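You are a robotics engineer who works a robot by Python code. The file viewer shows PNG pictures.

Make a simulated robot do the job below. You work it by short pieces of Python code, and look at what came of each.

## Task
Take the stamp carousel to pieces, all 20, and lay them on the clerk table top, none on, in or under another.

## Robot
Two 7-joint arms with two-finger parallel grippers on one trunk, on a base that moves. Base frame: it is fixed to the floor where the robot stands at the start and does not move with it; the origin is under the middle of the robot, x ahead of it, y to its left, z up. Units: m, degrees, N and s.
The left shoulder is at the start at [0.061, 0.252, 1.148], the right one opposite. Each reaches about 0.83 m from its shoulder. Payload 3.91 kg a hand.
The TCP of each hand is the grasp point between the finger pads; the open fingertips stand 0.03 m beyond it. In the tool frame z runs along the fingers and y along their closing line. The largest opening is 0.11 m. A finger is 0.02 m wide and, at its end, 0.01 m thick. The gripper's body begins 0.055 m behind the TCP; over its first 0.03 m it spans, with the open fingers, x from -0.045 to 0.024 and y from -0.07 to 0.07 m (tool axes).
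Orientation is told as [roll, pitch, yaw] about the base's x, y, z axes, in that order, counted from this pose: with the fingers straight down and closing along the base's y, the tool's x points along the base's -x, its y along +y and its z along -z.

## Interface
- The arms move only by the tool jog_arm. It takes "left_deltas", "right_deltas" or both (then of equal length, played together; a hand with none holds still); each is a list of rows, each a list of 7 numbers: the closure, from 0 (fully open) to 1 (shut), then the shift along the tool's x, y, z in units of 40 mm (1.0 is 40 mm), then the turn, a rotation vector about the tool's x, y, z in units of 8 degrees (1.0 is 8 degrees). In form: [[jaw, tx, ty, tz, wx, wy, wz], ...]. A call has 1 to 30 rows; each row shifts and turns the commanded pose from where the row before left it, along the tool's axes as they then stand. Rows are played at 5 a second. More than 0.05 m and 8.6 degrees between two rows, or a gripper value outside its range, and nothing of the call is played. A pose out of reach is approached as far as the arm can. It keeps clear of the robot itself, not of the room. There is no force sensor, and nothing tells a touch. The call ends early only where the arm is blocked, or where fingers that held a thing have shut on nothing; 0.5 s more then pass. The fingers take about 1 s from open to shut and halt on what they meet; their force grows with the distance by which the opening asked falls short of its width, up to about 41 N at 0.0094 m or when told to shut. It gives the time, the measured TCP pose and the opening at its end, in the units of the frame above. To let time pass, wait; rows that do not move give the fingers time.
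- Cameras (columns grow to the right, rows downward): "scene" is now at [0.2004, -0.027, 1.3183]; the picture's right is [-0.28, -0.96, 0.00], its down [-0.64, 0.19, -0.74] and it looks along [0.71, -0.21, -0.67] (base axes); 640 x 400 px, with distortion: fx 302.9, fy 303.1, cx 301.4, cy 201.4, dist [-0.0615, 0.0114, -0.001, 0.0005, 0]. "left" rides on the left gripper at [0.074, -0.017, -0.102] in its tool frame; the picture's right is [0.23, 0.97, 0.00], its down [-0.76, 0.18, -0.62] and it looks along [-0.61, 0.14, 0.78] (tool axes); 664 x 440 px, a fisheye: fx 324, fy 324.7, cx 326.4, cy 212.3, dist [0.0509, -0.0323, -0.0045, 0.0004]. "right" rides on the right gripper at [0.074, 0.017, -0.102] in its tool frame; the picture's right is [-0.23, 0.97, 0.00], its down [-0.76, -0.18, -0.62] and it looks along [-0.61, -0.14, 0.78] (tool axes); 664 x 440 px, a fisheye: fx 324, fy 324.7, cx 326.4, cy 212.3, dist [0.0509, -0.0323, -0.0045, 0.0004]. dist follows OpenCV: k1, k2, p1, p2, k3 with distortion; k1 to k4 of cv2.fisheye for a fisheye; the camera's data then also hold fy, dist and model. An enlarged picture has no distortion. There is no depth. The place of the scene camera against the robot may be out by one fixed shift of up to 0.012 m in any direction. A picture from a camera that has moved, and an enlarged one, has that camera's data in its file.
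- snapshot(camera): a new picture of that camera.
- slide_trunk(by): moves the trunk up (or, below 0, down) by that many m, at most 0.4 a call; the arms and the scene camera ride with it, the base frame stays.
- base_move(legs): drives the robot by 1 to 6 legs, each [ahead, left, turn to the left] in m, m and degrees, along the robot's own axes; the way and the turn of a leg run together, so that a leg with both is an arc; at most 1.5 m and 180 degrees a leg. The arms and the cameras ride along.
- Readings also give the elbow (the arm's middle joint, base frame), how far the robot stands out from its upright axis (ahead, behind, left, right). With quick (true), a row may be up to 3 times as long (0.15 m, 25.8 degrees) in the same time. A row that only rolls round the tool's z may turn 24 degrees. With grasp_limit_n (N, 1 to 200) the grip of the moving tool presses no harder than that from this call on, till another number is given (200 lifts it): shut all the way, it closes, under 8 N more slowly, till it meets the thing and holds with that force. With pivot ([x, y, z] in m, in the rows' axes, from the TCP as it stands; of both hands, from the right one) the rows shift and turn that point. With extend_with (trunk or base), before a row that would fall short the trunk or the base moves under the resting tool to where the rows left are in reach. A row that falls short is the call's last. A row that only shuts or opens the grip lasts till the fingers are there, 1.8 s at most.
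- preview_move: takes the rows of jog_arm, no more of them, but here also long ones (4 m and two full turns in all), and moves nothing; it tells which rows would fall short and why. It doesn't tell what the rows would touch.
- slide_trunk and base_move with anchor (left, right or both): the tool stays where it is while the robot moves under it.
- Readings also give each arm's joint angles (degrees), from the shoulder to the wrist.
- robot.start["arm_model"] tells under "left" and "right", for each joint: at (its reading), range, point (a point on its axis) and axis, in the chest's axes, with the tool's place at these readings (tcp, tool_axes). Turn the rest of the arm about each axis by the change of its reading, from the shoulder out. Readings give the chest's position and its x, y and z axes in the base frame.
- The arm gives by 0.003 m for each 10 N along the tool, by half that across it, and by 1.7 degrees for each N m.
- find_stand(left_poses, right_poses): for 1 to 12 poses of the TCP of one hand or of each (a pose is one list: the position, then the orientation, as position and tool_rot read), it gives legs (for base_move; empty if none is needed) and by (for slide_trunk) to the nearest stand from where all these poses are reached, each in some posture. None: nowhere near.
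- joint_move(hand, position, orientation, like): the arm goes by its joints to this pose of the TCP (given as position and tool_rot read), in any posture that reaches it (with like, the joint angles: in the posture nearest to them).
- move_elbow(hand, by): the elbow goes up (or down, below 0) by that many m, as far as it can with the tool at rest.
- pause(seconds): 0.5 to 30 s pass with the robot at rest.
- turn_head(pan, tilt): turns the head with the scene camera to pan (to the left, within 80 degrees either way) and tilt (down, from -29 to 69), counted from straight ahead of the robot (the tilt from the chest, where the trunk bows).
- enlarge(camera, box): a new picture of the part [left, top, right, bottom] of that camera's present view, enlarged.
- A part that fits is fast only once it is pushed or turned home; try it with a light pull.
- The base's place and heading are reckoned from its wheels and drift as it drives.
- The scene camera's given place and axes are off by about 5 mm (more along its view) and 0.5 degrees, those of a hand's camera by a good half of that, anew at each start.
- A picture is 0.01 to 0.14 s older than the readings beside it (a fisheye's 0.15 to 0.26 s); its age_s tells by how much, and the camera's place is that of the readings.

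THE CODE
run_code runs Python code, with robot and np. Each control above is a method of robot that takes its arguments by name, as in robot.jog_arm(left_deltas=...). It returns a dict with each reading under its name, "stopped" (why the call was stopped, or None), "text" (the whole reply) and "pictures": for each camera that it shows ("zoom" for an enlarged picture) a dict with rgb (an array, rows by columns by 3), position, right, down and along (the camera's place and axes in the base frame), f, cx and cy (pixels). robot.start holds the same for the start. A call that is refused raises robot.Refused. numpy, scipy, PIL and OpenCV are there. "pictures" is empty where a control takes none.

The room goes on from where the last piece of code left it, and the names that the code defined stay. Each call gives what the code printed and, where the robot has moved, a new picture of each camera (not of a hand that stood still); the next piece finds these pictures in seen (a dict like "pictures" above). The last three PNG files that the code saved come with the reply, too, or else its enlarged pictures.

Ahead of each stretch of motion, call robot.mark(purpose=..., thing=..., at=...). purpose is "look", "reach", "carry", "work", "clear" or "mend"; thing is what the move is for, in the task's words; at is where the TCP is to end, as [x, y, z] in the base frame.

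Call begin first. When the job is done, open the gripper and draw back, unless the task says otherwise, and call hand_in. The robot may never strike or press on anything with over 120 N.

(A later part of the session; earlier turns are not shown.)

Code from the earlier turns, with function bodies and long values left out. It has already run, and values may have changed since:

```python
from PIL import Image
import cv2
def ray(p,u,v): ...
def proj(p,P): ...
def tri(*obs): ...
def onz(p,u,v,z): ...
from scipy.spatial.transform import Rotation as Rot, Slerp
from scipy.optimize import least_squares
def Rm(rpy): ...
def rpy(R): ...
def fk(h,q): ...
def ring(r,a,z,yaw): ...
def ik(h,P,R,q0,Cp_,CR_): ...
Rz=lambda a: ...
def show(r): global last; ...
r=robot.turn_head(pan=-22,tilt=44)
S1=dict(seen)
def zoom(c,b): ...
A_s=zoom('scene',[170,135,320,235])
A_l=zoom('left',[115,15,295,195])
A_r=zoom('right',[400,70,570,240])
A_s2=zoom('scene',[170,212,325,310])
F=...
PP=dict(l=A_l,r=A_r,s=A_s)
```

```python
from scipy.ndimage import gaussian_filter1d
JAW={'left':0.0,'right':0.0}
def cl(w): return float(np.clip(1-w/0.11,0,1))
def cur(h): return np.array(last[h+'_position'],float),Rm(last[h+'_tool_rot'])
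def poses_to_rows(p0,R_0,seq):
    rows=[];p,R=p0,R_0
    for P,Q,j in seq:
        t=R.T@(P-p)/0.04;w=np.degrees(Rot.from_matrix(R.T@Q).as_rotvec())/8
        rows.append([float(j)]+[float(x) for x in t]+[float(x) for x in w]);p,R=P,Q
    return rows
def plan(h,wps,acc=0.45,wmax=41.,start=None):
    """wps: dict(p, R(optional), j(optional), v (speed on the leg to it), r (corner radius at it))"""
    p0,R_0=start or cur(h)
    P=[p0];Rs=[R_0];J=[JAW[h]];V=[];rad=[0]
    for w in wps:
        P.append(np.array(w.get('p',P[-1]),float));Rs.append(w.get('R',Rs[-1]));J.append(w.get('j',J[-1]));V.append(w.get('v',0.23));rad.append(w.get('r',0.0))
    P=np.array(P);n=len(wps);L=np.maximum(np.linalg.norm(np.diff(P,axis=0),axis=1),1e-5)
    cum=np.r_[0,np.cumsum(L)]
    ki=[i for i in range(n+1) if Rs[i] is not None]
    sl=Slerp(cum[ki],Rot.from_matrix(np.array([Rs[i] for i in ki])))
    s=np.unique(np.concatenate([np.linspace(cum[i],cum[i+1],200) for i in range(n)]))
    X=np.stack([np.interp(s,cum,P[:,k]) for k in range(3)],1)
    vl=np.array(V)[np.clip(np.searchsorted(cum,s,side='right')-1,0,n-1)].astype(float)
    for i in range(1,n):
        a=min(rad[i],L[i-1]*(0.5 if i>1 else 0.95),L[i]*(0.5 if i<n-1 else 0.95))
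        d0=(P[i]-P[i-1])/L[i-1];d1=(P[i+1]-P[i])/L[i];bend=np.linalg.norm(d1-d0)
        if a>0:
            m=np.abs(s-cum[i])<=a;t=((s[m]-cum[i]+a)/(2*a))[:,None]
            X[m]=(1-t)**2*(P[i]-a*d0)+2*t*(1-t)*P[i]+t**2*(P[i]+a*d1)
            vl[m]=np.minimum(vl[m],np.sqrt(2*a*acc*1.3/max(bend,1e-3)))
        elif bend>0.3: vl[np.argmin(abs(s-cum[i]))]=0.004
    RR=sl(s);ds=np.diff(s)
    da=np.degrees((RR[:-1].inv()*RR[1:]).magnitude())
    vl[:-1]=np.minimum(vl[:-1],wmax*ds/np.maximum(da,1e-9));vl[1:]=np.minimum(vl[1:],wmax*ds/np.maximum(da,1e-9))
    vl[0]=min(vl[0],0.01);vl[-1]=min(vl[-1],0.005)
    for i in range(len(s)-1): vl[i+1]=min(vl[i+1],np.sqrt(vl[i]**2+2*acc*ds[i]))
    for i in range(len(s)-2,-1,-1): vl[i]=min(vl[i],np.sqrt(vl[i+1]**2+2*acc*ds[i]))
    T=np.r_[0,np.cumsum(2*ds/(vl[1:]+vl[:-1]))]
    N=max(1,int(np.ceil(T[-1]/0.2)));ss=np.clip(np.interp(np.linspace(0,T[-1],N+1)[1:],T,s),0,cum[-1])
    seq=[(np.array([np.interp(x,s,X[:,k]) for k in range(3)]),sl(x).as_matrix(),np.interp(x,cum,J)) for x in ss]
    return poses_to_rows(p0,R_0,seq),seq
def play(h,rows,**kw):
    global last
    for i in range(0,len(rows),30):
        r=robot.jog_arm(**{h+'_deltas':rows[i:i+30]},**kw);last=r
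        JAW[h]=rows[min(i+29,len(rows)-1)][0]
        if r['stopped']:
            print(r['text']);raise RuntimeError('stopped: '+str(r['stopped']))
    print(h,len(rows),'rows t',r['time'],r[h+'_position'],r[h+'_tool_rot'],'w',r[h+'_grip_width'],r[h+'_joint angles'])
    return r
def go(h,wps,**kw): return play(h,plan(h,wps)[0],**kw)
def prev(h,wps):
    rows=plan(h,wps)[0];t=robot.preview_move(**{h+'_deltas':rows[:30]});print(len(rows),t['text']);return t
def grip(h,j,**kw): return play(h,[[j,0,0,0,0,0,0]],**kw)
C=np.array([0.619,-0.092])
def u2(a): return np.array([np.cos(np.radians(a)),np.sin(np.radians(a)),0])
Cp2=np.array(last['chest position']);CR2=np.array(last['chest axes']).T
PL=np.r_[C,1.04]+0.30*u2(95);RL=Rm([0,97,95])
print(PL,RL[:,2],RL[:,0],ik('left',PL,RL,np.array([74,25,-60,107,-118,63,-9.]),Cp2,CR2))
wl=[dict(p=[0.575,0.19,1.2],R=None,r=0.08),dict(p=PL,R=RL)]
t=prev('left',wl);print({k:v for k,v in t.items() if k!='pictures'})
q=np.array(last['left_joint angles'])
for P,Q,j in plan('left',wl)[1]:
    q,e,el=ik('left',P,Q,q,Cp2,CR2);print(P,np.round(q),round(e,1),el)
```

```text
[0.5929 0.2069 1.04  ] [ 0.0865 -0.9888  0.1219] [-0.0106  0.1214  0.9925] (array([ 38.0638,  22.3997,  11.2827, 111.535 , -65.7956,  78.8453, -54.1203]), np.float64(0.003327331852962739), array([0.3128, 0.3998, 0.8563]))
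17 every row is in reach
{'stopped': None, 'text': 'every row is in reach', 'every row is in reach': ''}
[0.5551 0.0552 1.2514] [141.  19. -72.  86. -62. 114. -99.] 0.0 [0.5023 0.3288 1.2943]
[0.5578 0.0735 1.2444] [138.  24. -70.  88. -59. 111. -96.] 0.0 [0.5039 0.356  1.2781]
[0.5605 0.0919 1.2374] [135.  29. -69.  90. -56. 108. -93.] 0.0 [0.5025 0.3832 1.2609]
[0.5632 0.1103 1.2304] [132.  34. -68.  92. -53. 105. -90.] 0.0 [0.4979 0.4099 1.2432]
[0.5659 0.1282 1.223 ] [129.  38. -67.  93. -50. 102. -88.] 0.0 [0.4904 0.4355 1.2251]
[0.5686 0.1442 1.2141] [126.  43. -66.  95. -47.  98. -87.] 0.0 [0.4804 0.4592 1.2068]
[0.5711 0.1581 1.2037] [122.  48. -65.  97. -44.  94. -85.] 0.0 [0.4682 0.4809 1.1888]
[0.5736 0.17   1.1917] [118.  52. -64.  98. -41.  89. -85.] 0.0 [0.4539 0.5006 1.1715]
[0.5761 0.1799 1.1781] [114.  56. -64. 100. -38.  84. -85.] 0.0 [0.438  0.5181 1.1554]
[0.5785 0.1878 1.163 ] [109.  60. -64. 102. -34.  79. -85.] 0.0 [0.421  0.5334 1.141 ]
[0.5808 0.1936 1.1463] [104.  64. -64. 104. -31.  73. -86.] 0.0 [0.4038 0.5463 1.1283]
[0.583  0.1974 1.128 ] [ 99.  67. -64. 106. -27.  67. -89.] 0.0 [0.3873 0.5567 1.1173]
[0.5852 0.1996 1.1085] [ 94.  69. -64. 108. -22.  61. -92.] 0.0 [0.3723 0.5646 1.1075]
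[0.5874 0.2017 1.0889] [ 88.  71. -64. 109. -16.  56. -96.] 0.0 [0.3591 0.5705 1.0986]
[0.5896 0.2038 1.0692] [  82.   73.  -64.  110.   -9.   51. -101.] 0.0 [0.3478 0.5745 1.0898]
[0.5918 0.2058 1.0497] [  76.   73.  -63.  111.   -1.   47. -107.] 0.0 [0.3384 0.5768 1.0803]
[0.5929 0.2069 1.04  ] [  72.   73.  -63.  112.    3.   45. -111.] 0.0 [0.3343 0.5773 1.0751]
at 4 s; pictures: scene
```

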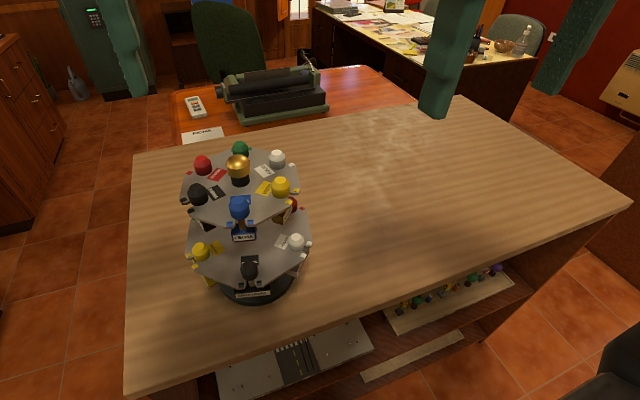

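```python
robot.mark(purpose='reach',thing='stamp carousel (left hand stands by at its side)',at=list(PL))
r=go('left',wl)
print(r['text'])
p=robot.snapshot(camera='left')['pictures']['left']
def zat(c,P,half,p=None):
    p=p or robot.snapshot(camera=c)['pictures'][c]
    u,v=proj(p,P)[0];d=np.linalg.norm(np.array(P)-p['position']);hh=half/d*p['f']
    H,W=p['rgb'].shape[:2];hw=hh*(1.6 if c=='scene' else 1)
    u=np.clip(u,hw,W-hw);v=np.clip(v,hh,H-hh)
    return zoom(c,[u-hw,v-hh,u+hw,v+hh])
B_u=zat('left',[*C,1.05],0.095,p);B_d=zat('left',[*C,0.93],0.11,p)
```

```text
left 17 rows t 7.4 [0.594, 0.2051, 1.0388] [178.0, 83.3, -87.1] w 0.1099 [76.4, 73.6, -68.0, 111.8, 5.2, 44.9, -112.2]
time: 7.4
left_position: [0.594, 0.2051, 1.0388]
left_tool_rot: [178.0, 83.3, -87.1]
left_grip_width: 0.1099
left_joint angles: [76.4, 73.6, -68.0, 111.8, 5.2, 44.9, -112.2]
left_elbow: [0.3395, 0.581, 1.0816]
right_position: [0.4437, -0.2525, 1.2391]
right_tool_rot: [0.0, 0.0, -5.6]
right_grip_width: 0.11
right_joint angles: [17.6, 138.8, 40.1, 113.1, -36.0, 89.7, -135.2]
right_elbow: [0.1972, -0.4325, 1.4071]
left joints allow a turn about the tool's z of: [120.0, -310.0]
trunk travel left (down, up): [-0.41, 0.104]
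robot x, y, heading: [0.1172, 0.0312, -6.0]
stands out: [0.523, 0.286, 0.635, 0.536]
chest position: [0.1638, 0.0297, 1.1572]
chest axes: [[0.8976, -0.0902, -0.4315], [0.1, 0.995, 0.0001], [0.4293, -0.0432, 0.9021]]
head pan, tilt: [-22.0, 44.1]
at 7 s; pictures: scene, left, 028_zoom.png, 029_zoom.png
```

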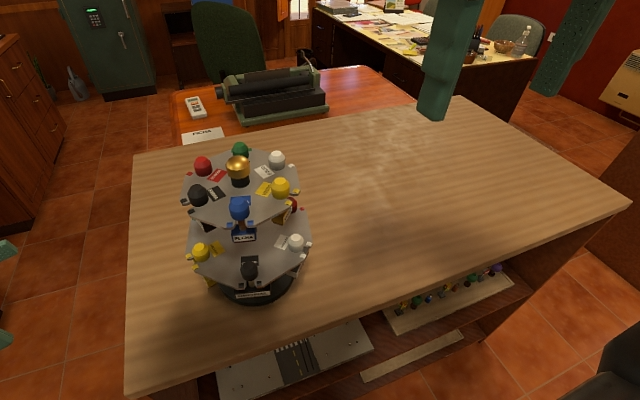

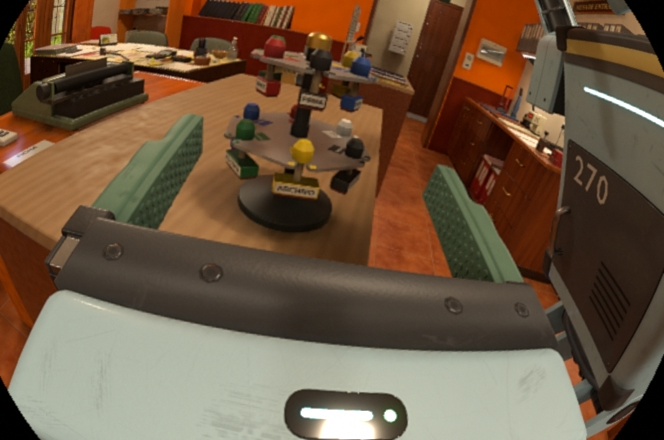

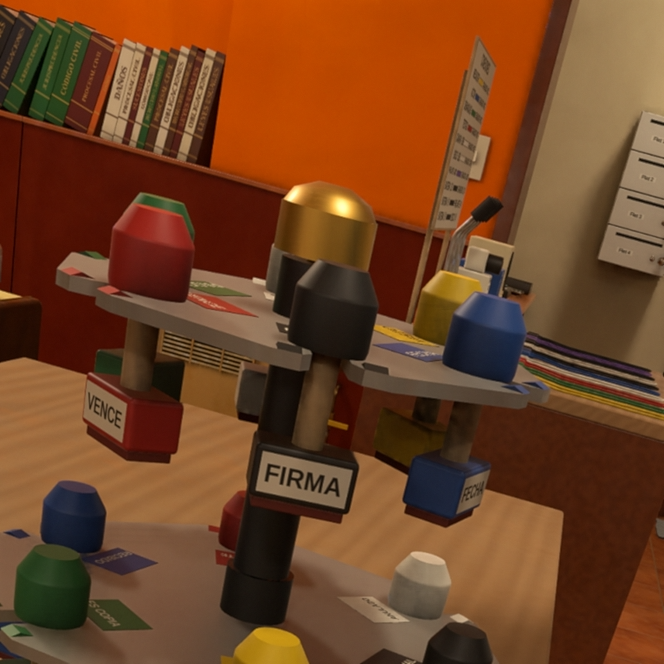

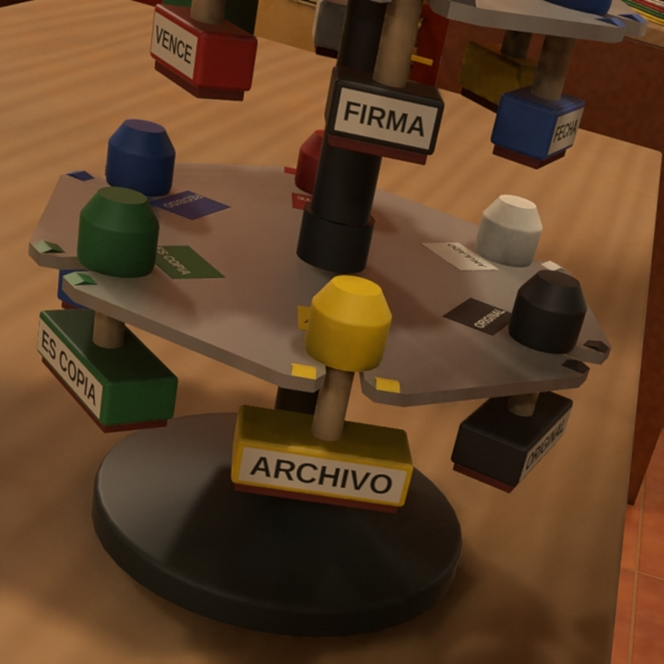

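```python
OBS=[]  # (cam, pic, name, u, v)
def add(cam,pic,d):
    for n,uv in d.items(): OBS.append((cam,pic,n,*uv))
for n,o in F.items():
    if n in('firma_c2','lo_black','lo_bw'): continue
    nn={'blue':'U0','yellow':'U1','white':'U2','red':'U4','black':'U5'}.get(n,n)
    for k,uv in o.items(): OBS.append(({'l':'left','r':'right','s':'scene'}[k],PP[k],nn,*uv))
add('scene',A_s,{'U3':(303,36)})
add('scene',A_s2,{'L0':(326,215),'L1':(520,98),'L5':(127,137),'lo_bw':(546,171),'lo_bw2':(570,124),'lo_by1':(113,218),'lo_by2':(85,174),'lo_bk1':(298,291),'lo_bk2':(370,283),'orig_c1':(297,176),'orig_c2':(368,169),'arch1':(235,153),'arch2':(205,110),'anul1':(428,133),'anul2':(459,87)})
add('left',A_l,{'L0':(454,207),'L5':(585,381),'lo_bw':(265,149),'lo_bw2':(227,185),'lo_by1':(622,335),'lo_by2':(630,388),'lo_bk1':(508,172),'lo_bk2':(451,138),'orig_c2':(420,259),'arch1':(520,339)})
add('right',A_r,{'L0':(316,209),'L2':(90,447),'lo_bw':(108,240),'lo_bw2':(72,283),'lo_by1':(446,247),'lo_bk1':(338,156),'lo_bk2':(283,156),'orig_c2':(243,263)})
add('left',B_u,{'U0':(494,300),'U5':(341,267),'U4':(155,210),'U1':(457,276),'U3':(161,198)})
add('left',B_d,{'L5':(355,287),'L4':(122,196),'L3':(143,127),'L1':(515,202),'L0':(555,279),'lo_by1':(387,384),'lo_by2':(305,370),'orig_c1':(443,316),'orig_c2':(468,297),'anul2':(422,241)})
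def corr(p,c):
    # c: 6 numbers in the camera's own axes (shift m, turn rad)
    M=np.stack([p['right'],p['down'],p['along']],1)
    M2=M@Rot.from_rotvec(c[3:]).as_matrix()
    q=dict(p);q['position']=np.array(p['position'])+M@c[:3];q['right'],q['down'],q['along']=M2.T
    return q
print([ (np.round(x['along'],3)) for x in (A_l,S1['left'],A_s,S1['scene'],B_u,B_d,seen['left'])])
```

```text
[array([ 0.619,  0.081, -0.781]), array([ 0.619,  0.081, -0.781]), array([ 0.636, -0.335, -0.696]), array([ 0.636, -0.335, -0.696]), array([-0.07 , -0.857, -0.511]), array([-0.07 , -0.857, -0.511]), array([-0.07 , -0.857, -0.511])]
at 7 s; pictures: none, as the robot has not moved
```

```python
CAMS=['scene','left','right']
CAL={c:np.zeros(6) for c in CAMS}
def BA(verbose=True):
    global MOD
    free=sorted({o[2] for o in OBS if isinstance(o[2],str) and not(o[2][0] in 'UL' and len(o[2])==2)})
    free=[n for n in free if sum(isinstance(o[2],str) and o[2]==n for o in OBS)>1]
    X0=[tri(*[(o[1],o[3],o[4]) for o in OBS if isinstance(o[2],str) and o[2]==n])[0] for n in free]
    x0=np.r_[np.zeros(18),0.619,-0.092,0.056,160.6,1.081,0.077,160.6,0.986,np.ravel(X0)]
    def pt(x,n):
        m=x[18:26]
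        if not isinstance(n,str): return np.array(n)
        if len(n)==2 and n[0]=='U': return np.r_[m[:2],m[4]]+m[2]*u2(m[3]+60*int(n[1]))
        if len(n)==2 and n[0]=='L': return np.r_[m[:2],m[7]]+m[5]*u2(m[6]+60*int(n[1]))
        if n in free: i=free.index(n);return x[26+3*i:29+3*i]
    def f(x):
        res=[]
        for cam,p,n,u,v in OBS:
            P=pt(x,n)
            if P is None: continue
            i=CAMS.index(cam);q=corr(p,x[6*i:6*i+6])
            d=(P-q['position'])@q['along']
            res+=list((proj(q,P)[0]-[u,v])*d/q['f']/0.0006)
        for i,c in enumerate(CAMS):
            sp,sr=(0.008,0.5) if c=='scene' else (0.003,0.3)
            res+=list(x[6*i:6*i+3]/sp)+list(x[6*i+3:6*i+6]/np.radians(sr))
        return np.array(res)
    s=least_squares(f,x0,x_scale='jac',loss='soft_l1',f_scale=2)
    for i,c in enumerate(CAMS): CAL[c]=s.x[6*i:6*i+6];print(c,CAL[c][:3]*1000,np.degrees(CAL[c][3:]))
    MOD=s.x[18:26];cov=np.linalg.pinv(s.jac.T@s.jac)
    print('model',MOD,'sd',np.sqrt(np.diag(cov))[18:26],'rms',np.sqrt(np.mean(s.fun**2)),'max',abs(s.fun).max())
    if verbose:
        for n in free: print(n,pt(s.x,n))
    return s
s=BA()
cc=lambda c,p:corr(p,CAL[c])
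from PIL import ImageDraw
def side(p,c,half=0.1,z0=0.85,z1=1.13,sc=3500,name='side.png',n=None):
    # picture resampled on the vertical plane through c that faces the camera
    c=np.array(c[:2]);d=c-p['position'][:2];d/=np.linalg.norm(d);e=np.array([d[1],-d[0]])
    W=int(2*half*sc);H=int((z1-z0)*sc)
    a,z=np.meshgrid(np.arange(W)/sc-half,z1-np.arange(H)/sc)
    P=np.stack([c[0]+a*e[0],c[1]+a*e[1],z],-1).reshape(-1,3)
    uv=proj(p,P).reshape(H,W,2).astype(np.float32)
    im=cv2.remap(np.ascontiguousarray(p['rgb']),uv[...,0],uv[...,1],cv2.INTER_CUBIC)
    im=(255*(im/255.)**0.65).astype(np.uint8)
    I=Image.fromarray(im);D=ImageDraw.Draw(I)
    for zz in np.arange(np.ceil(z0*200)/200,z1,0.005):
        y=(z1-zz)*sc;big=abs(zz*100-round(zz*100))<.01
        D.line([(0,y),(14 if big else 7,y)],fill='cyan');D.line([(W/2-2,y),(W/2+2,y)],fill='cyan')
        if big: D.text((16,y-5),'%.2f'%zz,fill='cyan')
    for aa in np.arange(-np.floor(half*100),np.floor(half*100)+1): D.line([(W/2+aa*sc/100,H-8),(W/2+aa*sc/100,H)],fill='cyan')
    I.save(name);return I
C=MOD[:2].copy()
side(cc('left',zat('left',[*C,1.04],0.08)),C,0.07,0.955,1.115,5000,'col.png')
K5=np.r_[C,1.05]+MOD[2]*u2(MOD[3]+300)
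side(cc('left',zat('left',K5,0.06)),K5,0.04,1.005,1.095,8000,'firma.png')
K5=np.r_[C,.955]+MOD[5]*u2(MOD[6]+300)
side(cc('left',zat('left',K5,0.06)),K5,0.04,0.905,0.995,8000,'arch.png')
```

```text
scene [-2.5692 -2.227  10.4177] [ 0.1892 -0.2663 -0.3702]
left [1.7776 1.065  0.579 ] [-0.3609  0.3328  0.1726]
right [-0.6187  0.6546 -0.9586] [-0.0085 -0.0192  0.1821]
model [  0.6248  -0.0909   0.058  160.0647   1.0767   0.0777 159.8864   0.9791] sd [0.0016 0.0021 0.0004 0.2321 0.0014 0.0005 0.2604 0.0017] rms 0.673907803464652 max 2.192977205469312
anul2 [ 0.5953 -0.1306  0.9598]
arch1 [ 0.605  -0.0459  0.9584]
bb_a [ 0.559  -0.0549  1.0572]
bb_b [ 0.551  -0.077   1.0572]
bk_a [ 0.6011 -0.0204  1.0563]
bw_a [ 0.6265 -0.166   1.0561]
fecha_c1 [ 0.6032 -0.07    1.0566]
fecha_c2 [ 0.5947 -0.0933  1.0565]
firma_c1 [ 0.6077 -0.0662  1.0562]
firma_c3 [ 0.6047 -0.0488  1.0567]
folio_c1 [ 0.6197 -0.1228  1.0531]
lo_bk1 [ 0.5406 -0.0479  0.9598]
lo_bk2 [ 0.5324 -0.0697  0.9601]
lo_bw [ 0.5456 -0.1423  0.9592]
lo_bw2 [ 0.5604 -0.16    0.959 ]
lo_by1 [ 0.5971 -0.0006  0.9591]
lo_by2 [0.6197 0.004  0.9594]
orig_c1 [ 0.5842 -0.0625  0.9591]
orig_c2 [ 0.5766 -0.0861  0.9588]
vence_c1 [ 0.641  -0.0656  1.0524]
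visto_c1 [ 0.5952 -0.0989  1.057 ]
visto_c2 [ 0.6116 -0.1182  1.0564]
at 7 s; pictures: col.png, firma.png, arch.png
```

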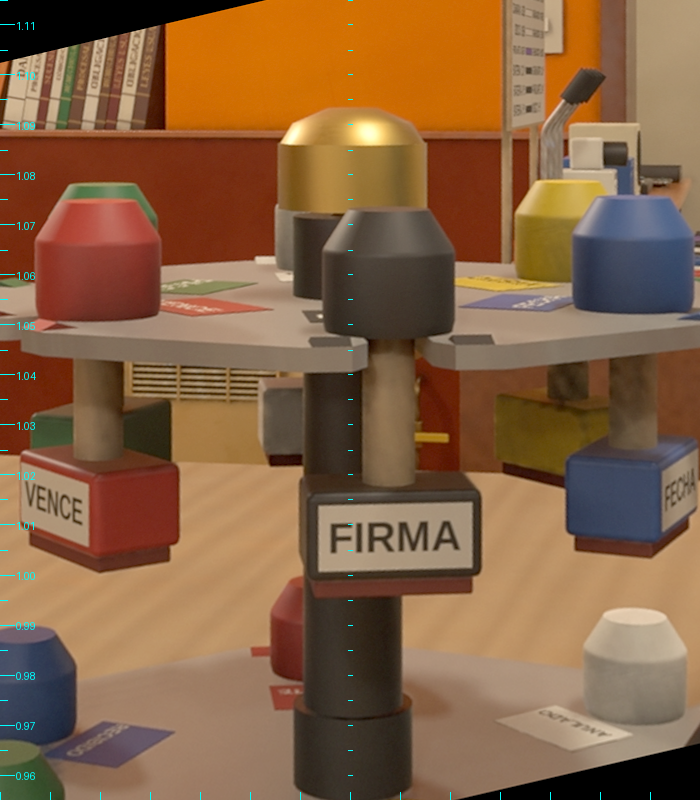

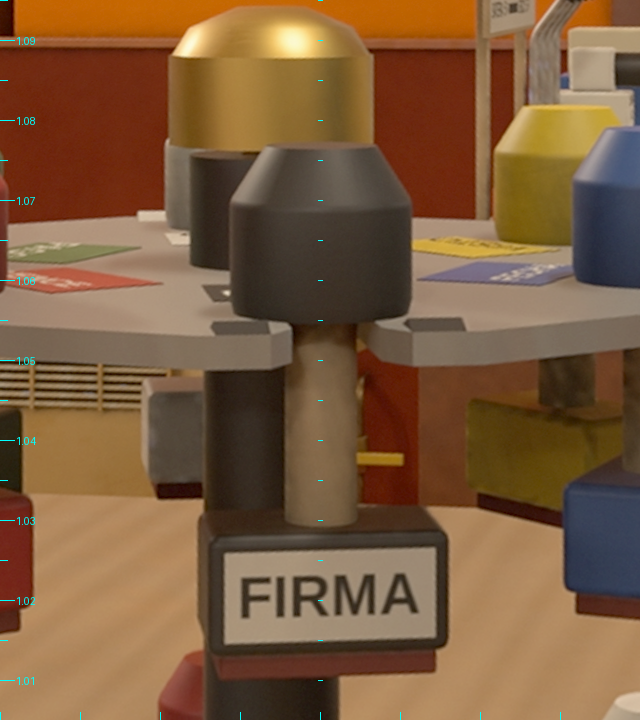

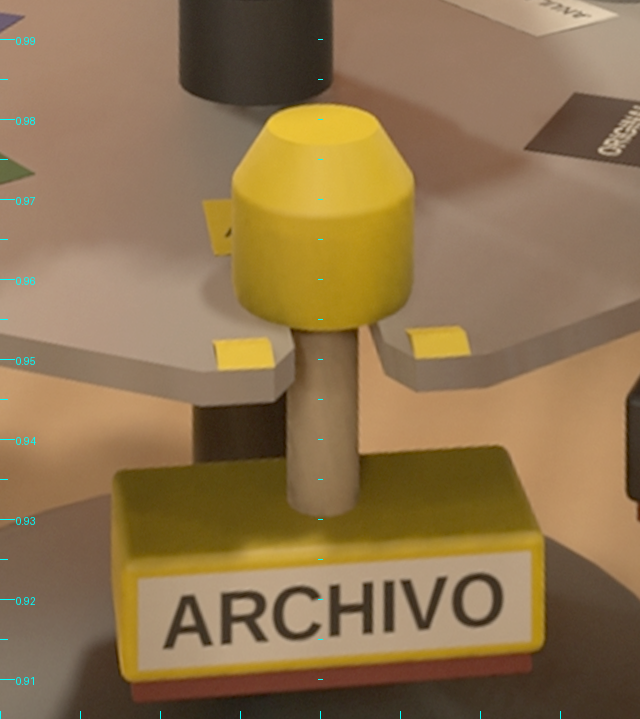

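```python
def knob(t,i):
    r_,a,z=(MOD[2:5] if t=='U' else MOD[5:8]);a=a+60*i
    return np.r_[MOD[:2],z]+r_*u2(a),a
K,a=knob('U',0)
H=[K[0],K[1],1.19]
q,e,el=ik('right',H,Rm([0,0,a-180]),np.array([138,24,-80,92,-67,105,-89.]),Cp2,CR2);print(q,e)
robot.mark(purpose='reach',thing='stamp FECHA',at=[K[0],K[1],1.089])
try:
    r=robot.joint_move(hand='right',position=[float(x) for x in H],orientation=[0,0,float(a-180)],like=[float(x) for x in q]);last=r;print(r['text'])
except robot.Refused as ex: print('refused',ex)
```

```text
[139.0606  19.0789 -80.5582  89.006  -67.324  106.5505 -90.6835] 0.00026924528936424496
refused it found no way there; nothing moved
at 7 s; pictures: scene
```

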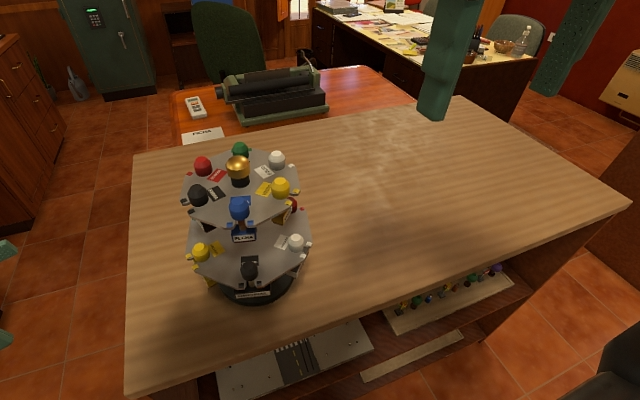

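```python
q0=np.array(last['right_joint angles'])
def sweep(q0,q1,h='right',pr=True):
    Ps=[];tl=[]
    for t in np.linspace(0,1,13):
        p,R,pts=fk(h,q0+(q1-q0)*t);Ps.append(CR2@p+Cp2);tl.append(np.degrees(np.arccos(-(CR2@R)[2,2].clip(-1,1))))
        if pr: print(round(t,2),Ps[-1],round(tl[-1]),CR2@pts[3]+Cp2)
    Ps=np.array(Ps);d=Ps[-1]-Ps[0];t=np.clip((Ps-Ps[0])@d/(d@d),0,1)
    return np.linalg.norm(Ps-Ps[0]-t[:,None]*d,axis=1).max(),min(Ps[0,2],Ps[-1,2])-Ps[:,2].min(),max(tl)
print(sweep(q0,q))
t=prev('right',[dict(p=H,R=Rm([0,0,a-180]))])
```

```text
0.0 [ 0.4444 -0.2533  1.2382] 1 [ 0.1948 -0.4335  1.4056]
0.08 [ 0.4375 -0.32    1.255 ] 9 [ 0.1489 -0.4743  1.3695]
0.17 [ 0.4282 -0.3757  1.2524] 18 [ 0.119  -0.5082  1.3201]
0.25 [ 0.4255 -0.4146  1.2336] 26 [ 0.1092 -0.534   1.2637]
0.33 [ 0.435  -0.4328  1.2061] 34 [ 0.1206 -0.5508  1.2078]
0.42 [ 0.4572 -0.4286  1.1786] 40 [ 0.1518 -0.5578  1.1598]
0.5 [ 0.4882 -0.4027  1.1584] 44 [ 0.1987 -0.5544  1.1258]
0.58 [ 0.5211 -0.3584  1.1493] 45 [ 0.2551 -0.5406  1.1102]
0.67 [ 0.5491 -0.301   1.151 ] 43 [ 0.3137 -0.5163  1.1148]
0.75 [ 0.5674 -0.237   1.1598] 37 [ 0.3671 -0.4823  1.1385]
0.83 [ 0.5751 -0.1734  1.1712] 28 [ 0.409  -0.4396  1.178 ]
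0.92 [ 0.5745 -0.1166  1.1815] 15 [ 0.4347 -0.3895  1.2278]
1.0 [ 0.5702 -0.0711  1.19  ] 1 [ 0.4417 -0.3338  1.2813]
(np.float64(0.1855466762991607), np.float64(0.04068462226766534), np.float64(45.13934192258148))
8 right hand would fall short: row 5, 6, 7, 8 (row 5: joint 2 at its end (1 is at the shoulder); short by 0.02 m and 1.0 degrees; another posture of the arm reaches the last pose; with extend_with the robot looks for a place from which the rows are in reach)
at 7 s; pictures: scene
```

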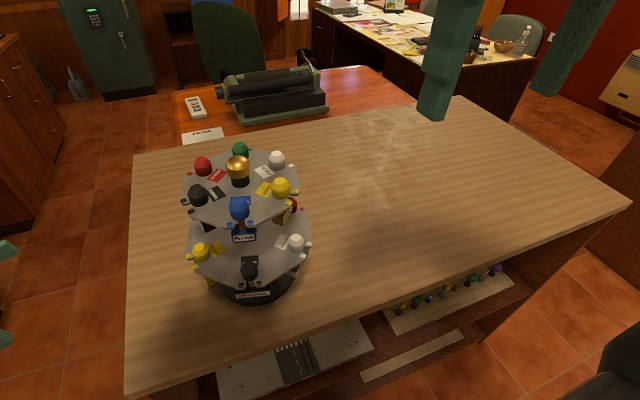

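```python
cands=[]
for P in ([0.57,-0.071,1.19],[0.57,-0.12,1.19],[0.56,-0.17,1.18],[0.55,-0.22,1.17],[0.54,-0.28,1.17]):
  for seed in ([138,24,-80,92,-67,105,-89.],[150,35,-100,92,-55,95,-95.],[128,20,-70,92,-72,110,-85.]):
    qq,e,el=ik('right',P,Rm([0,0,-20]),np.array(seed),Cp2,CR2)
    sw=sweep(q0,qq,pr=False);cands.append((P,qq,sw));print(P,np.round(qq),round(e,2),np.round(sw,3))
```

```text
[0.57, -0.071, 1.19] [139.  19. -81.  89. -67. 107. -91.] 0.0 [ 0.185  0.041 45.141]
[0.57, -0.071, 1.19] [152.  19. -98.  89. -56.  95. -97.] 0.0 [ 0.174  0.027 50.918]
[0.57, -0.071, 1.19] [132.  17. -71.  89. -73. 114. -88.] 0.0 [ 0.193  0.049 42.128]
[0.57, -0.12, 1.19] [139.  26. -80.  93. -68. 108. -94.] 0.0 [ 0.187  0.042 41.579]
[0.57, -0.12, 1.19] [ 152.   26.  -98.   93.  -58.   97. -100.] 0.0 [ 0.175  0.031 47.387]
[0.57, -0.12, 1.19] [131.  24. -70.  93. -73. 115. -91.] 0.0 [ 0.193  0.049 38.636]
[0.56, -0.17, 1.18] [137.  35. -80.  98. -68. 109. -97.] 0.0 [ 0.187  0.037 37.234]
[0.56, -0.17, 1.18] [ 152.   35.  -99.   98.  -59.   97. -102.] 0.0 [ 0.177  0.028 43.121]
[0.56, -0.17, 1.18] [130.  33. -70.  98. -72. 115. -94.] 0.0 [ 0.191  0.042 34.566]
[0.55, -0.22, 1.17] [ 136.   43.  -80.  103.  -69.  110. -101.] 0.0 [ 0.19   0.031 33.039]
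[0.55, -0.22, 1.17] [ 152.   43. -100.  103.  -61.   98. -106.] 0.0 [ 0.183  0.027 38.938]
[0.55, -0.22, 1.17] [129.  41. -70. 103. -72. 115. -99.] 0.0 [ 0.192  0.034 30.661]
[0.54, -0.28, 1.17] [ 136.   51.  -79.  104.  -70.  112. -108.] 0.0 [ 0.194  0.032 28.979]
[0.54, -0.28, 1.17] [ 153.   51. -101.  104.  -63.  102. -112.] 0.0 [ 0.189  0.031 34.722]
[0.54, -0.28, 1.17] [ 132.   50.  -73.  104.  -72.  115. -107.] 0.0 [ 0.194  0.032 27.545]
at 7 s; pictures: none, as the robot has not moved
```

```python
done=False
for P in ([0.57,-0.071,1.20],[0.57,-0.12,1.20],[0.56,-0.17,1.19]):
  for seed in ([150,35,-100,92,-55,95,-95.],[162,35,-110,92,-45,90,-95.],None):
    kw={}
    if seed is not None:
        qq,e,el=ik('right',P,Rm([0,0,-20]),np.array(seed),Cp2,CR2);kw=dict(like=[float(x) for x in qq])
    try:
        r=robot.joint_move(hand='right',position=P,orientation=[0,0,-20],**kw);last=r;print(P,seed,r['text']);done=True;break
    except robot.Refused as ex: print('refused',P,seed,ex)
  if done: break
```

```text
refused [0.57, -0.071, 1.2] [150, 35, -100, 92, -55, 95, -95.0] it found no way there; nothing moved
refused [0.57, -0.071, 1.2] [162, 35, -110, 92, -45, 90, -95.0] it found no way there; nothing moved
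refused [0.57, -0.071, 1.2] None it found no way there; nothing moved
refused [0.57, -0.12, 1.2] [150, 35, -100, 92, -55, 95, -95.0] it found no way there; nothing moved
refused [0.57, -0.12, 1.2] [162, 35, -110, 92, -45, 90, -95.0] it found no way there; nothing moved
refused [0.57, -0.12, 1.2] None it found no way there; nothing moved
refused [0.56, -0.17, 1.19] [150, 35, -100, 92, -55, 95, -95.0] it found no way there; nothing moved
refused [0.56, -0.17, 1.19] [162, 35, -110, 92, -45, 90, -95.0] it found no way there; nothing moved
[0.56, -0.17, 1.19] None time: 9.6
left_position: [0.5939, 0.2053, 1.039]
left_tool_rot: [178.4, 83.2, -86.7]
left_grip_width: 0.1099
left_joint angles: [79.3, 74.0, -70.9, 111.9, 6.4, 45.0, -113.0]
left_elbow: [0.3395, 0.5761, 1.0858]
right_position: [0.5609, -0.1697, 1.1905]
right_tool_rot: [0.0, -0.1, -19.9]
right_grip_width: 0.11
right_joint angles: [-21.8, 146.7, 73.5, 97.1, -54.6, 94.3, -105.9]
right_elbow: [0.3607, -0.4039, 1.3416]
trunk travel left (down, up): [-0.41, 0.104]
robot x, y, heading: [0.1172, 0.0312, -6.0]
stands out: [0.522, 0.287, 0.635, 0.484]
chest position: [0.1638, 0.0308, 1.1575]
chest axes: [[0.8965, -0.0901, -0.4339], [0.1, 0.995, 0.0], [0.4317, -0.0434, 0.901]]
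head pan, tilt: [-22.0, 44.1]
at 10 s; pictures: scene, right
```

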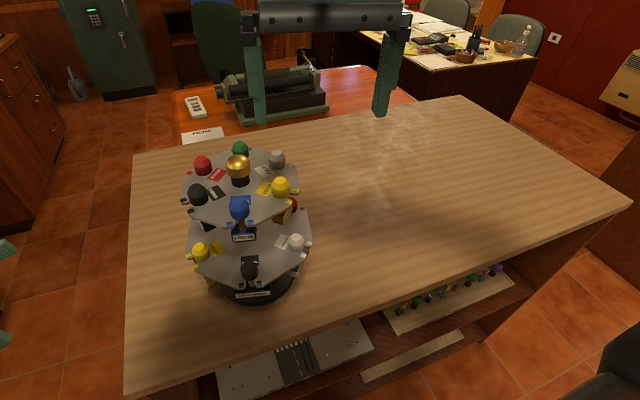

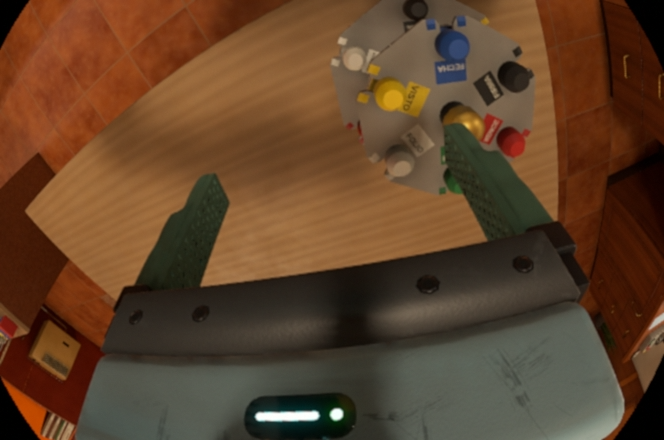

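```python
C_r=zat('right',[*C,1.07],0.07)
pR,RR_=cur('right')
C_s=zoom('scene',[225,25,420,135])
C_l=zat('left',pR+RR_@[0,0,0.03],0.07)
```

```text
at 10 s; pictures: 052_zoom.png, 053_zoom.png, 055_zoom.png
```

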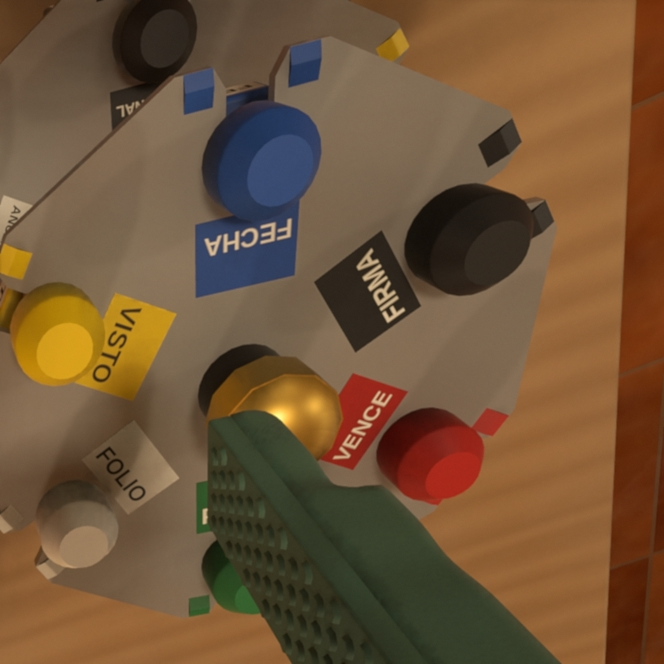

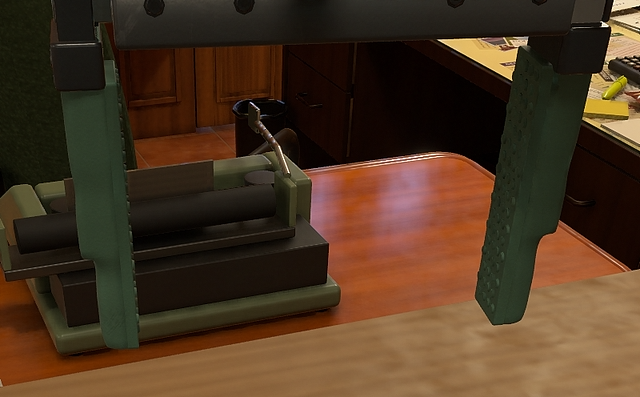

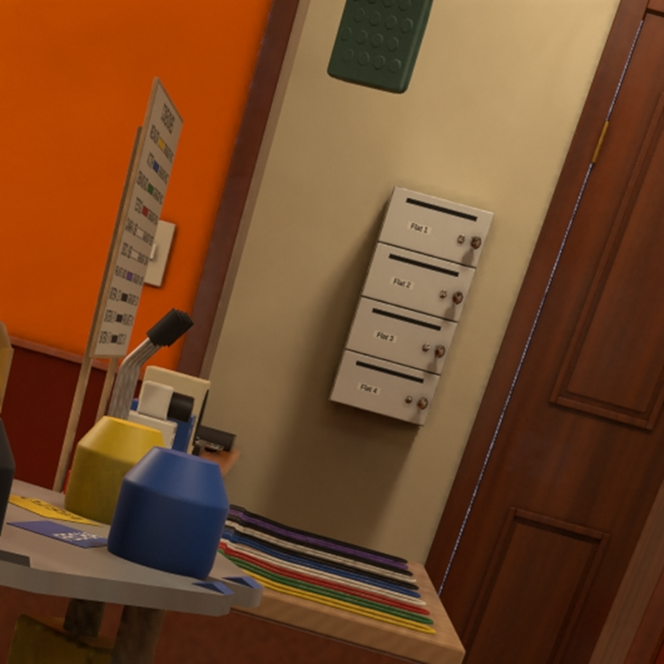

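```python
def mark(p,Ps,name=None,col='cyan',I=None,g=0.7):
    I=I or Image.fromarray((255*(p['rgb']/255.)**g).astype(np.uint8));D=ImageDraw.Draw(I)
    for u,v in proj(p,Ps): D.ellipse([u-1.5,v-1.5,u+1.5,v+1.5],fill=col)
    if name: I.save(name)
    return I
def cat(Is,name):
    W=sum(i.width for i in Is);Hh=max(i.height for i in Is);O=Image.new('RGB',(W,Hh));x=0
    for i in Is: O.paste(i,(x,0));x+=i.width
    O.save(name)
TIP={}
for h in('right','left'):
    p_,R_=cur(h);Is=[]
    for sg in(-1,1):
        z=zat(h,p_+R_@[0,sg*.055,0.025],0.027);TIP[h,sg]=z
        Is.append(mark(z,[p_+R_@[x,sg*.055,zz] for x in(-.01,0,.01) for zz in(0.03,0.01)]))
    cat(Is,h+'_tips.png')
```

```text
at 10 s; pictures: right_tips.png, left_tips.png
```

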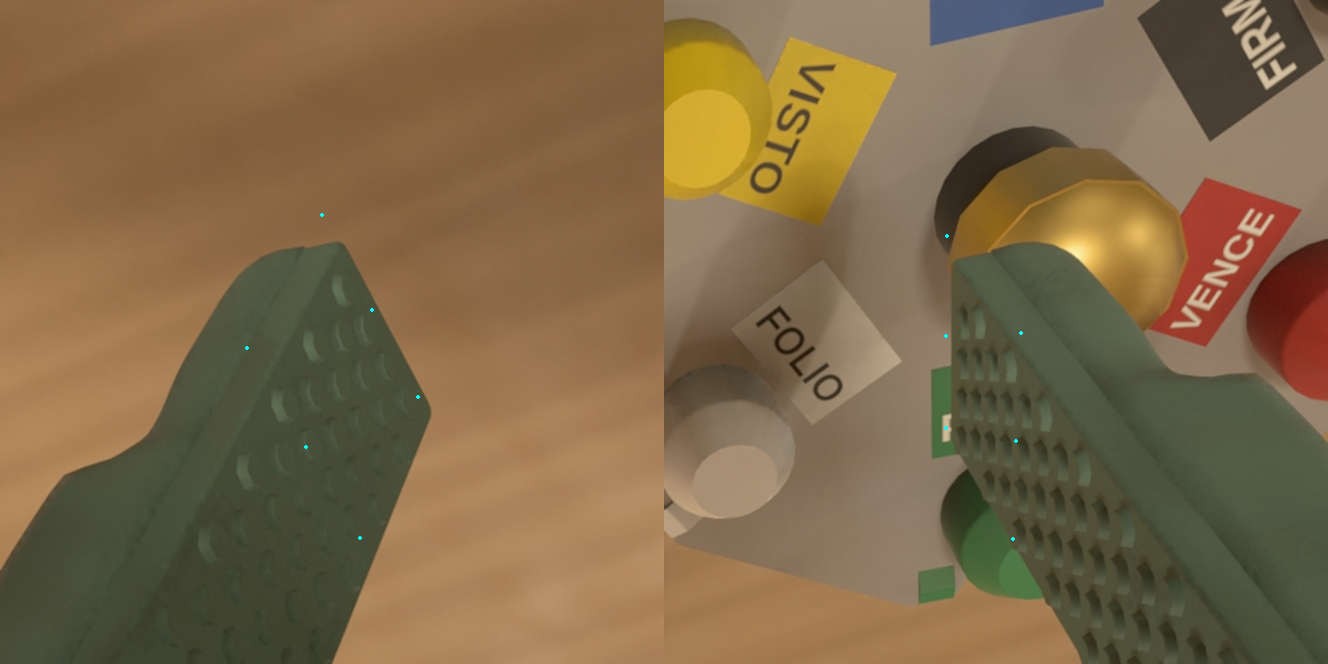

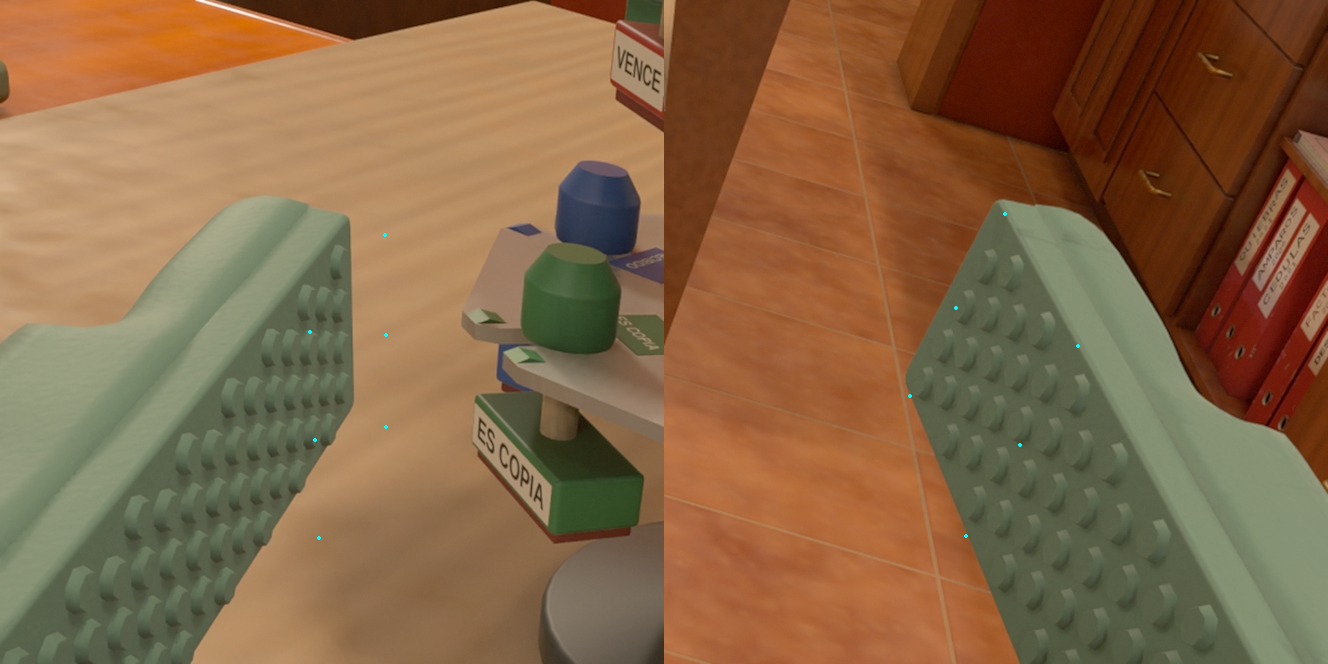

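```python
def tipobs(cam,pic,h,sg,sx,uv,w=0.11):
    p_,R_=cur(h);OBS.append((cam,pic,p_+R_@[sx*0.01,sg*(w/2+0.0005),0.03],*uv))
for h,sg,a1,a2 in [('right',-1,(343,240),(433,412)),('right',1,(289,260),(287,442)),('left',-1,(349,213),(354,410)),('left',1,(335,197),(240,388))]:
    for k in range(2): tipobs(h,TIP[h,sg],h,sg,1,a1);tipobs(h,TIP[h,sg],h,sg,-1,a2)
tipobs('scene',C_s,'right',-1,1,(494,325));tipobs('scene',C_s,'right',-1,-1,(475,298));tipobs('scene',C_s,'right',1,1,(139,348))
tipobs('left',C_l,'right',-1,-1,(327,76));tipobs('left',C_l,'right',-1,1,(405,95))
add('right',C_r,{'U0':(281,169),'U1':(63,351),'U2':(83,545),'U4':(452,476),'U5':(497,252),'bb_a':(306,63),'bb_b':(199,91),'bk_a':(502,144),'fecha_c1':(295,276),'fecha_c2':(196,297),'firma_c1':(315,281),'firma_c3':(382,231),'visto_c1':(176,313),'visto_c2':(134,401),'L0':(166,39)})
OBS[:]=[o for o in OBS if not(isinstance(o[2],str) and o[2] in('folio_c1','vence_c1'))]
s=BA();C=MOD[:2].copy()
T1=zat('scene',[0.378,-0.92,0.855],0.1);T2=zat('left',[0.378,-0.92,0.855],0.2);T3=zat('right',[0.378,-0.92,0.855],0.08)
T4=zat('left',[0.968,-1.0,0.855],0.2);T5=zat('scene',[0.968,-1.0,0.855],0.15)
cat([mark(cc(c,t),[[0.378,-0.92,0.855]]) for c,t in(('scene',T1),('left',T2),('right',T3))],'c1.png')
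Ft_l=zat('left',[*C,0.865],0.085);Ft_s=zat('scene',[C[0]-0.04,C[1],0.865],0.06)
cat([mark(cc(c,t),[np.r_[C,0.867]+0.075*u2(a) for a in range(0,360,15)],g=0.5) for c,t in(('scene',Ft_s),('left',Ft_l))],'c2.png')
```

```text
scene [-2.9274 -2.7646 11.3289] [ 0.2882 -0.0159 -0.4884]
left [0.8954 0.5285 1.6915] [-0.3761  0.313  -0.2443]
right [ 0.2798 -3.6327 -4.2178] [-0.7996 -0.6284  0.3346]
model [  0.6268  -0.093    0.0583 159.9392   1.0757   0.0779 160.1739   0.9779] sd [0.0002 0.0003 0.0002 0.172  0.0003 0.0002 0.1913 0.0004] rms 0.9129434573956638 max 3.6512759460262485
anul2 [ 0.5971 -0.1334  0.9586]
arch1 [ 0.6063 -0.0482  0.9574]
bb_a [ 0.5604 -0.0567  1.0564]
bb_b [ 0.5523 -0.0787  1.0565]
bk_a [ 0.6026 -0.0222  1.0553]
bw_a [ 0.6286 -0.1682  1.055 ]
fecha_c1 [ 0.605  -0.0718  1.0557]
fecha_c2 [ 0.5966 -0.0954  1.0553]
firma_c1 [ 0.6094 -0.068   1.0553]
firma_c3 [ 0.6063 -0.0506  1.0557]
lo_bk1 [ 0.5419 -0.0503  0.9586]
lo_bk2 [ 0.5338 -0.0722  0.959 ]
lo_bw [ 0.5473 -0.145   0.9578]
lo_bw2 [ 0.5622 -0.1629  0.9575]
lo_by1 [ 0.5986 -0.0031  0.9577]
lo_by2 [0.621  0.0018 0.9581]
orig_c1 [ 0.5858 -0.065   0.9579]
orig_c2 [ 0.5782 -0.0886  0.9577]
visto_c1 [ 0.5975 -0.1012  1.0555]
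visto_c2 [ 0.614  -0.1204  1.0552]
at 10 s; pictures: c1.png, c2.png
```

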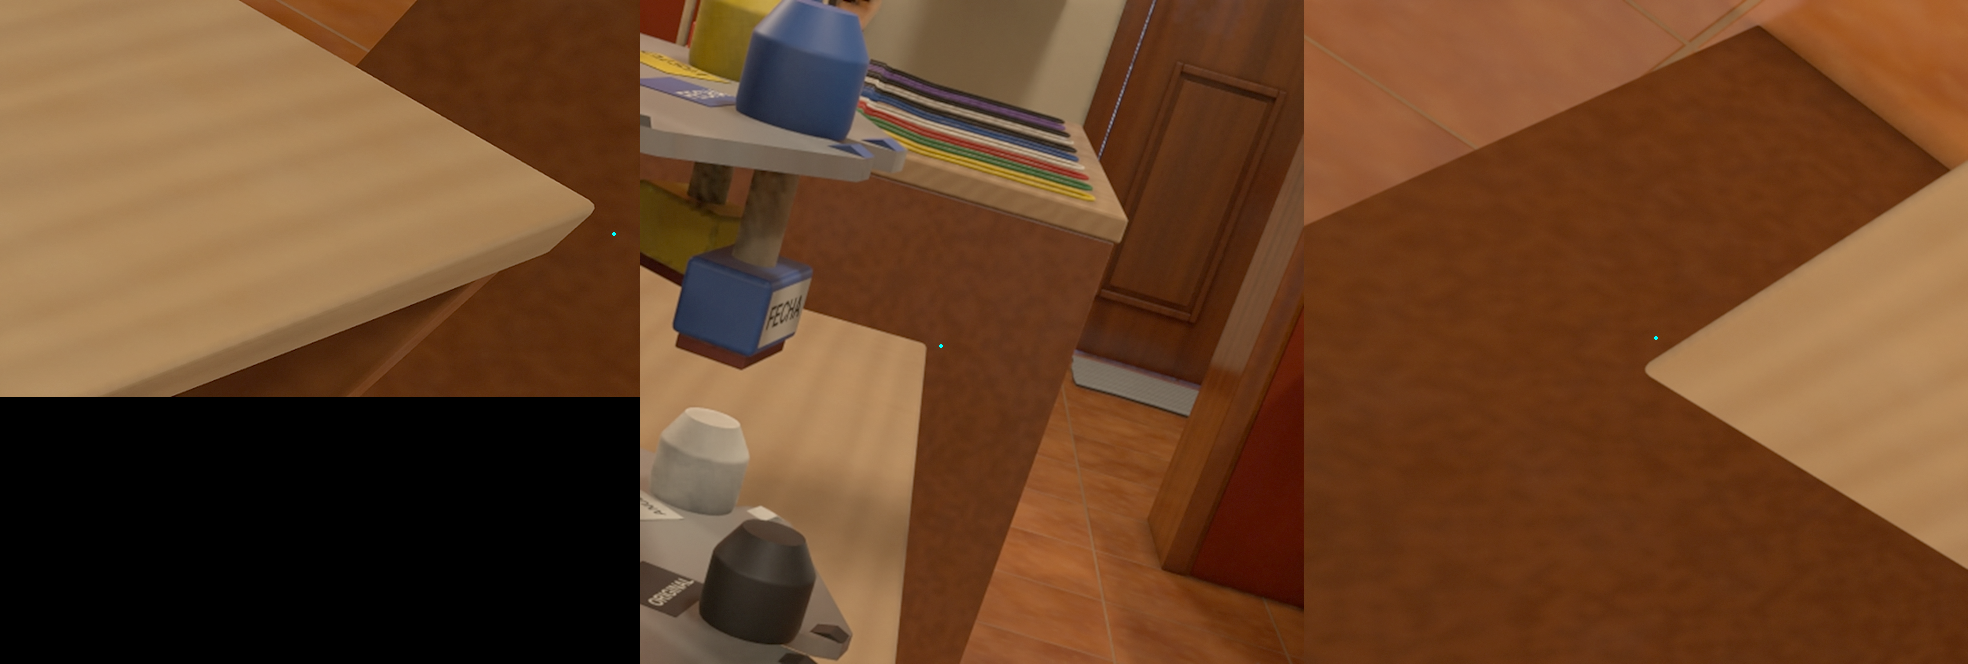

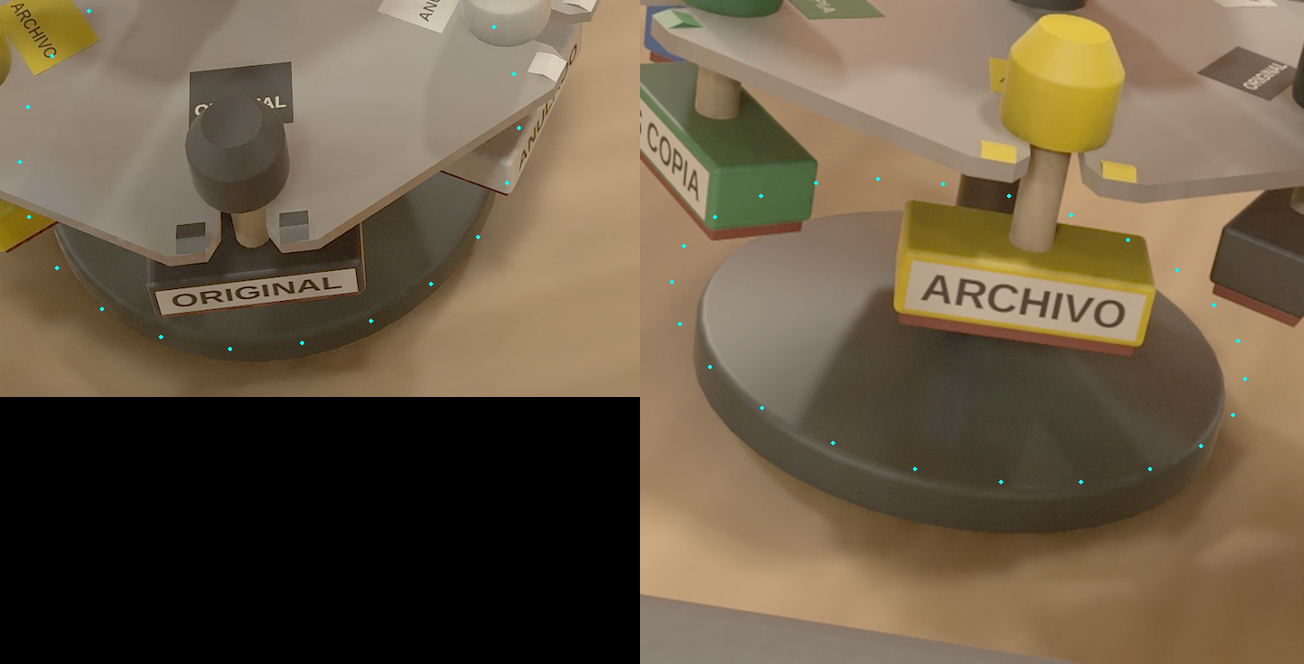

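```python
print(tri((cc('scene',T1),598,207),(cc('left',T2),287,344),(cc('right',T3),339,369)))
pts=[(cc('left',Ft_l),u-640,v) for u,v in [(720,420),(800,482),(900,518),(1020,532),(1120,521),(1190,479)]]+[(cc('scene',Ft_s),u,v) for u,v in [(100,303),(160,345),(250,361),(340,346),(420,296),(475,232)]]
f=lambda x:[np.linalg.norm(onz(p,u,v,x[0])[:2]-C)-x[1] for p,u,v in pts]+[(x[1]-0.0695)*1.0]
s=least_squares(f,[0.853,0.07]);print(s.x,s.fun)
o,d=ray(cc('left',Ft_l),695-640,345);print('R',np.cross(d[:2]/np.linalg.norm(d[:2]),C-o[:2]))
o,d=ray(cc('left',Ft_l),1222-640,415);print('R',np.cross(d[:2]/np.linalg.norm(d[:2]),C-o[:2]))
print(tri((cc('right',S1['right']),565,37),(cc('left',S1['left']),393,24),(cc('scene',S1['scene']),123,399)))
print('FR',onz(cc('scene',seen['scene']),459,95,0.853),'FL',onz(cc('scene',seen['scene']),133,154,0.853))
```

```text
(array([ 0.3845, -0.9408,  0.8524]), array([0.0043, 0.0028, 0.005 ]))
[0.8479 0.0688] [-0.0004  0.0001 -0.0002 -0.0002  0.0013  0.0013  0.0001  0.0006 -0.0001 -0.0003 -0.0018 -0.0012 -0.0007]
R -0.06774823015793298
R 0.07138031351926355
(array([0.5188, 0.1427, 0.8475]), array([0.0031, 0.0014, 0.0021]))
FR [ 0.975  -1.0003  0.853 ] FL [1.1076 0.0701 0.853 ]
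at 10 s; pictures: none, as the robot has not moved
```

```python
ZT=0.848;ZU=1.0554;ZL=0.9577
TO=np.array([0.519,0.141,0]);E1=u2(-7.1);E2=u2(-97.1)
def tab(d,r,z=0): return TO+d*E1+r*E2+[0,0,z]
UP=np.array([0,0,1.])
def tcp_for(tip,R): return np.array(tip)-R[:,2]*0.03
K,a=knob('U',1)
for pitch,yaw in[(-12,35),(-16,35),(-20,35)]:
    Rg=Rm([0,pitch,yaw]);G=tcp_for([K[0],K[1],ZU+0.002+0.01*np.sin(np.radians(-pitch))],Rg)
    Rp=Rm([0,pitch,-25]);Pp=tcp_for(tab(0.055,0.715,ZT+0.0435+0.0047),Rp)
    print(pitch,G,Pp)
    prev('right',[dict(p=G+0.04*UP,R=Rg,r=0.015),dict(p=G),dict(p=G+0.007*UP+0.045*u2(a),r=0.01),dict(p=Pp+0.07*UP,R=Rp,r=0.04),dict(p=Pp)])
```

```text
-12 [ 0.577  -0.134   1.0888] [ 0.4796 -0.5727  0.9255]
25 every row is in reach
-16 [ 0.5753 -0.1352  1.089 ] [ 0.4777 -0.5718  0.925 ]
25 every row is in reach
-20 [ 0.5737 -0.1363  1.089 ] [ 0.4759 -0.571   0.9244]
25 every row is in reach
at 10 s; pictures: scene
```

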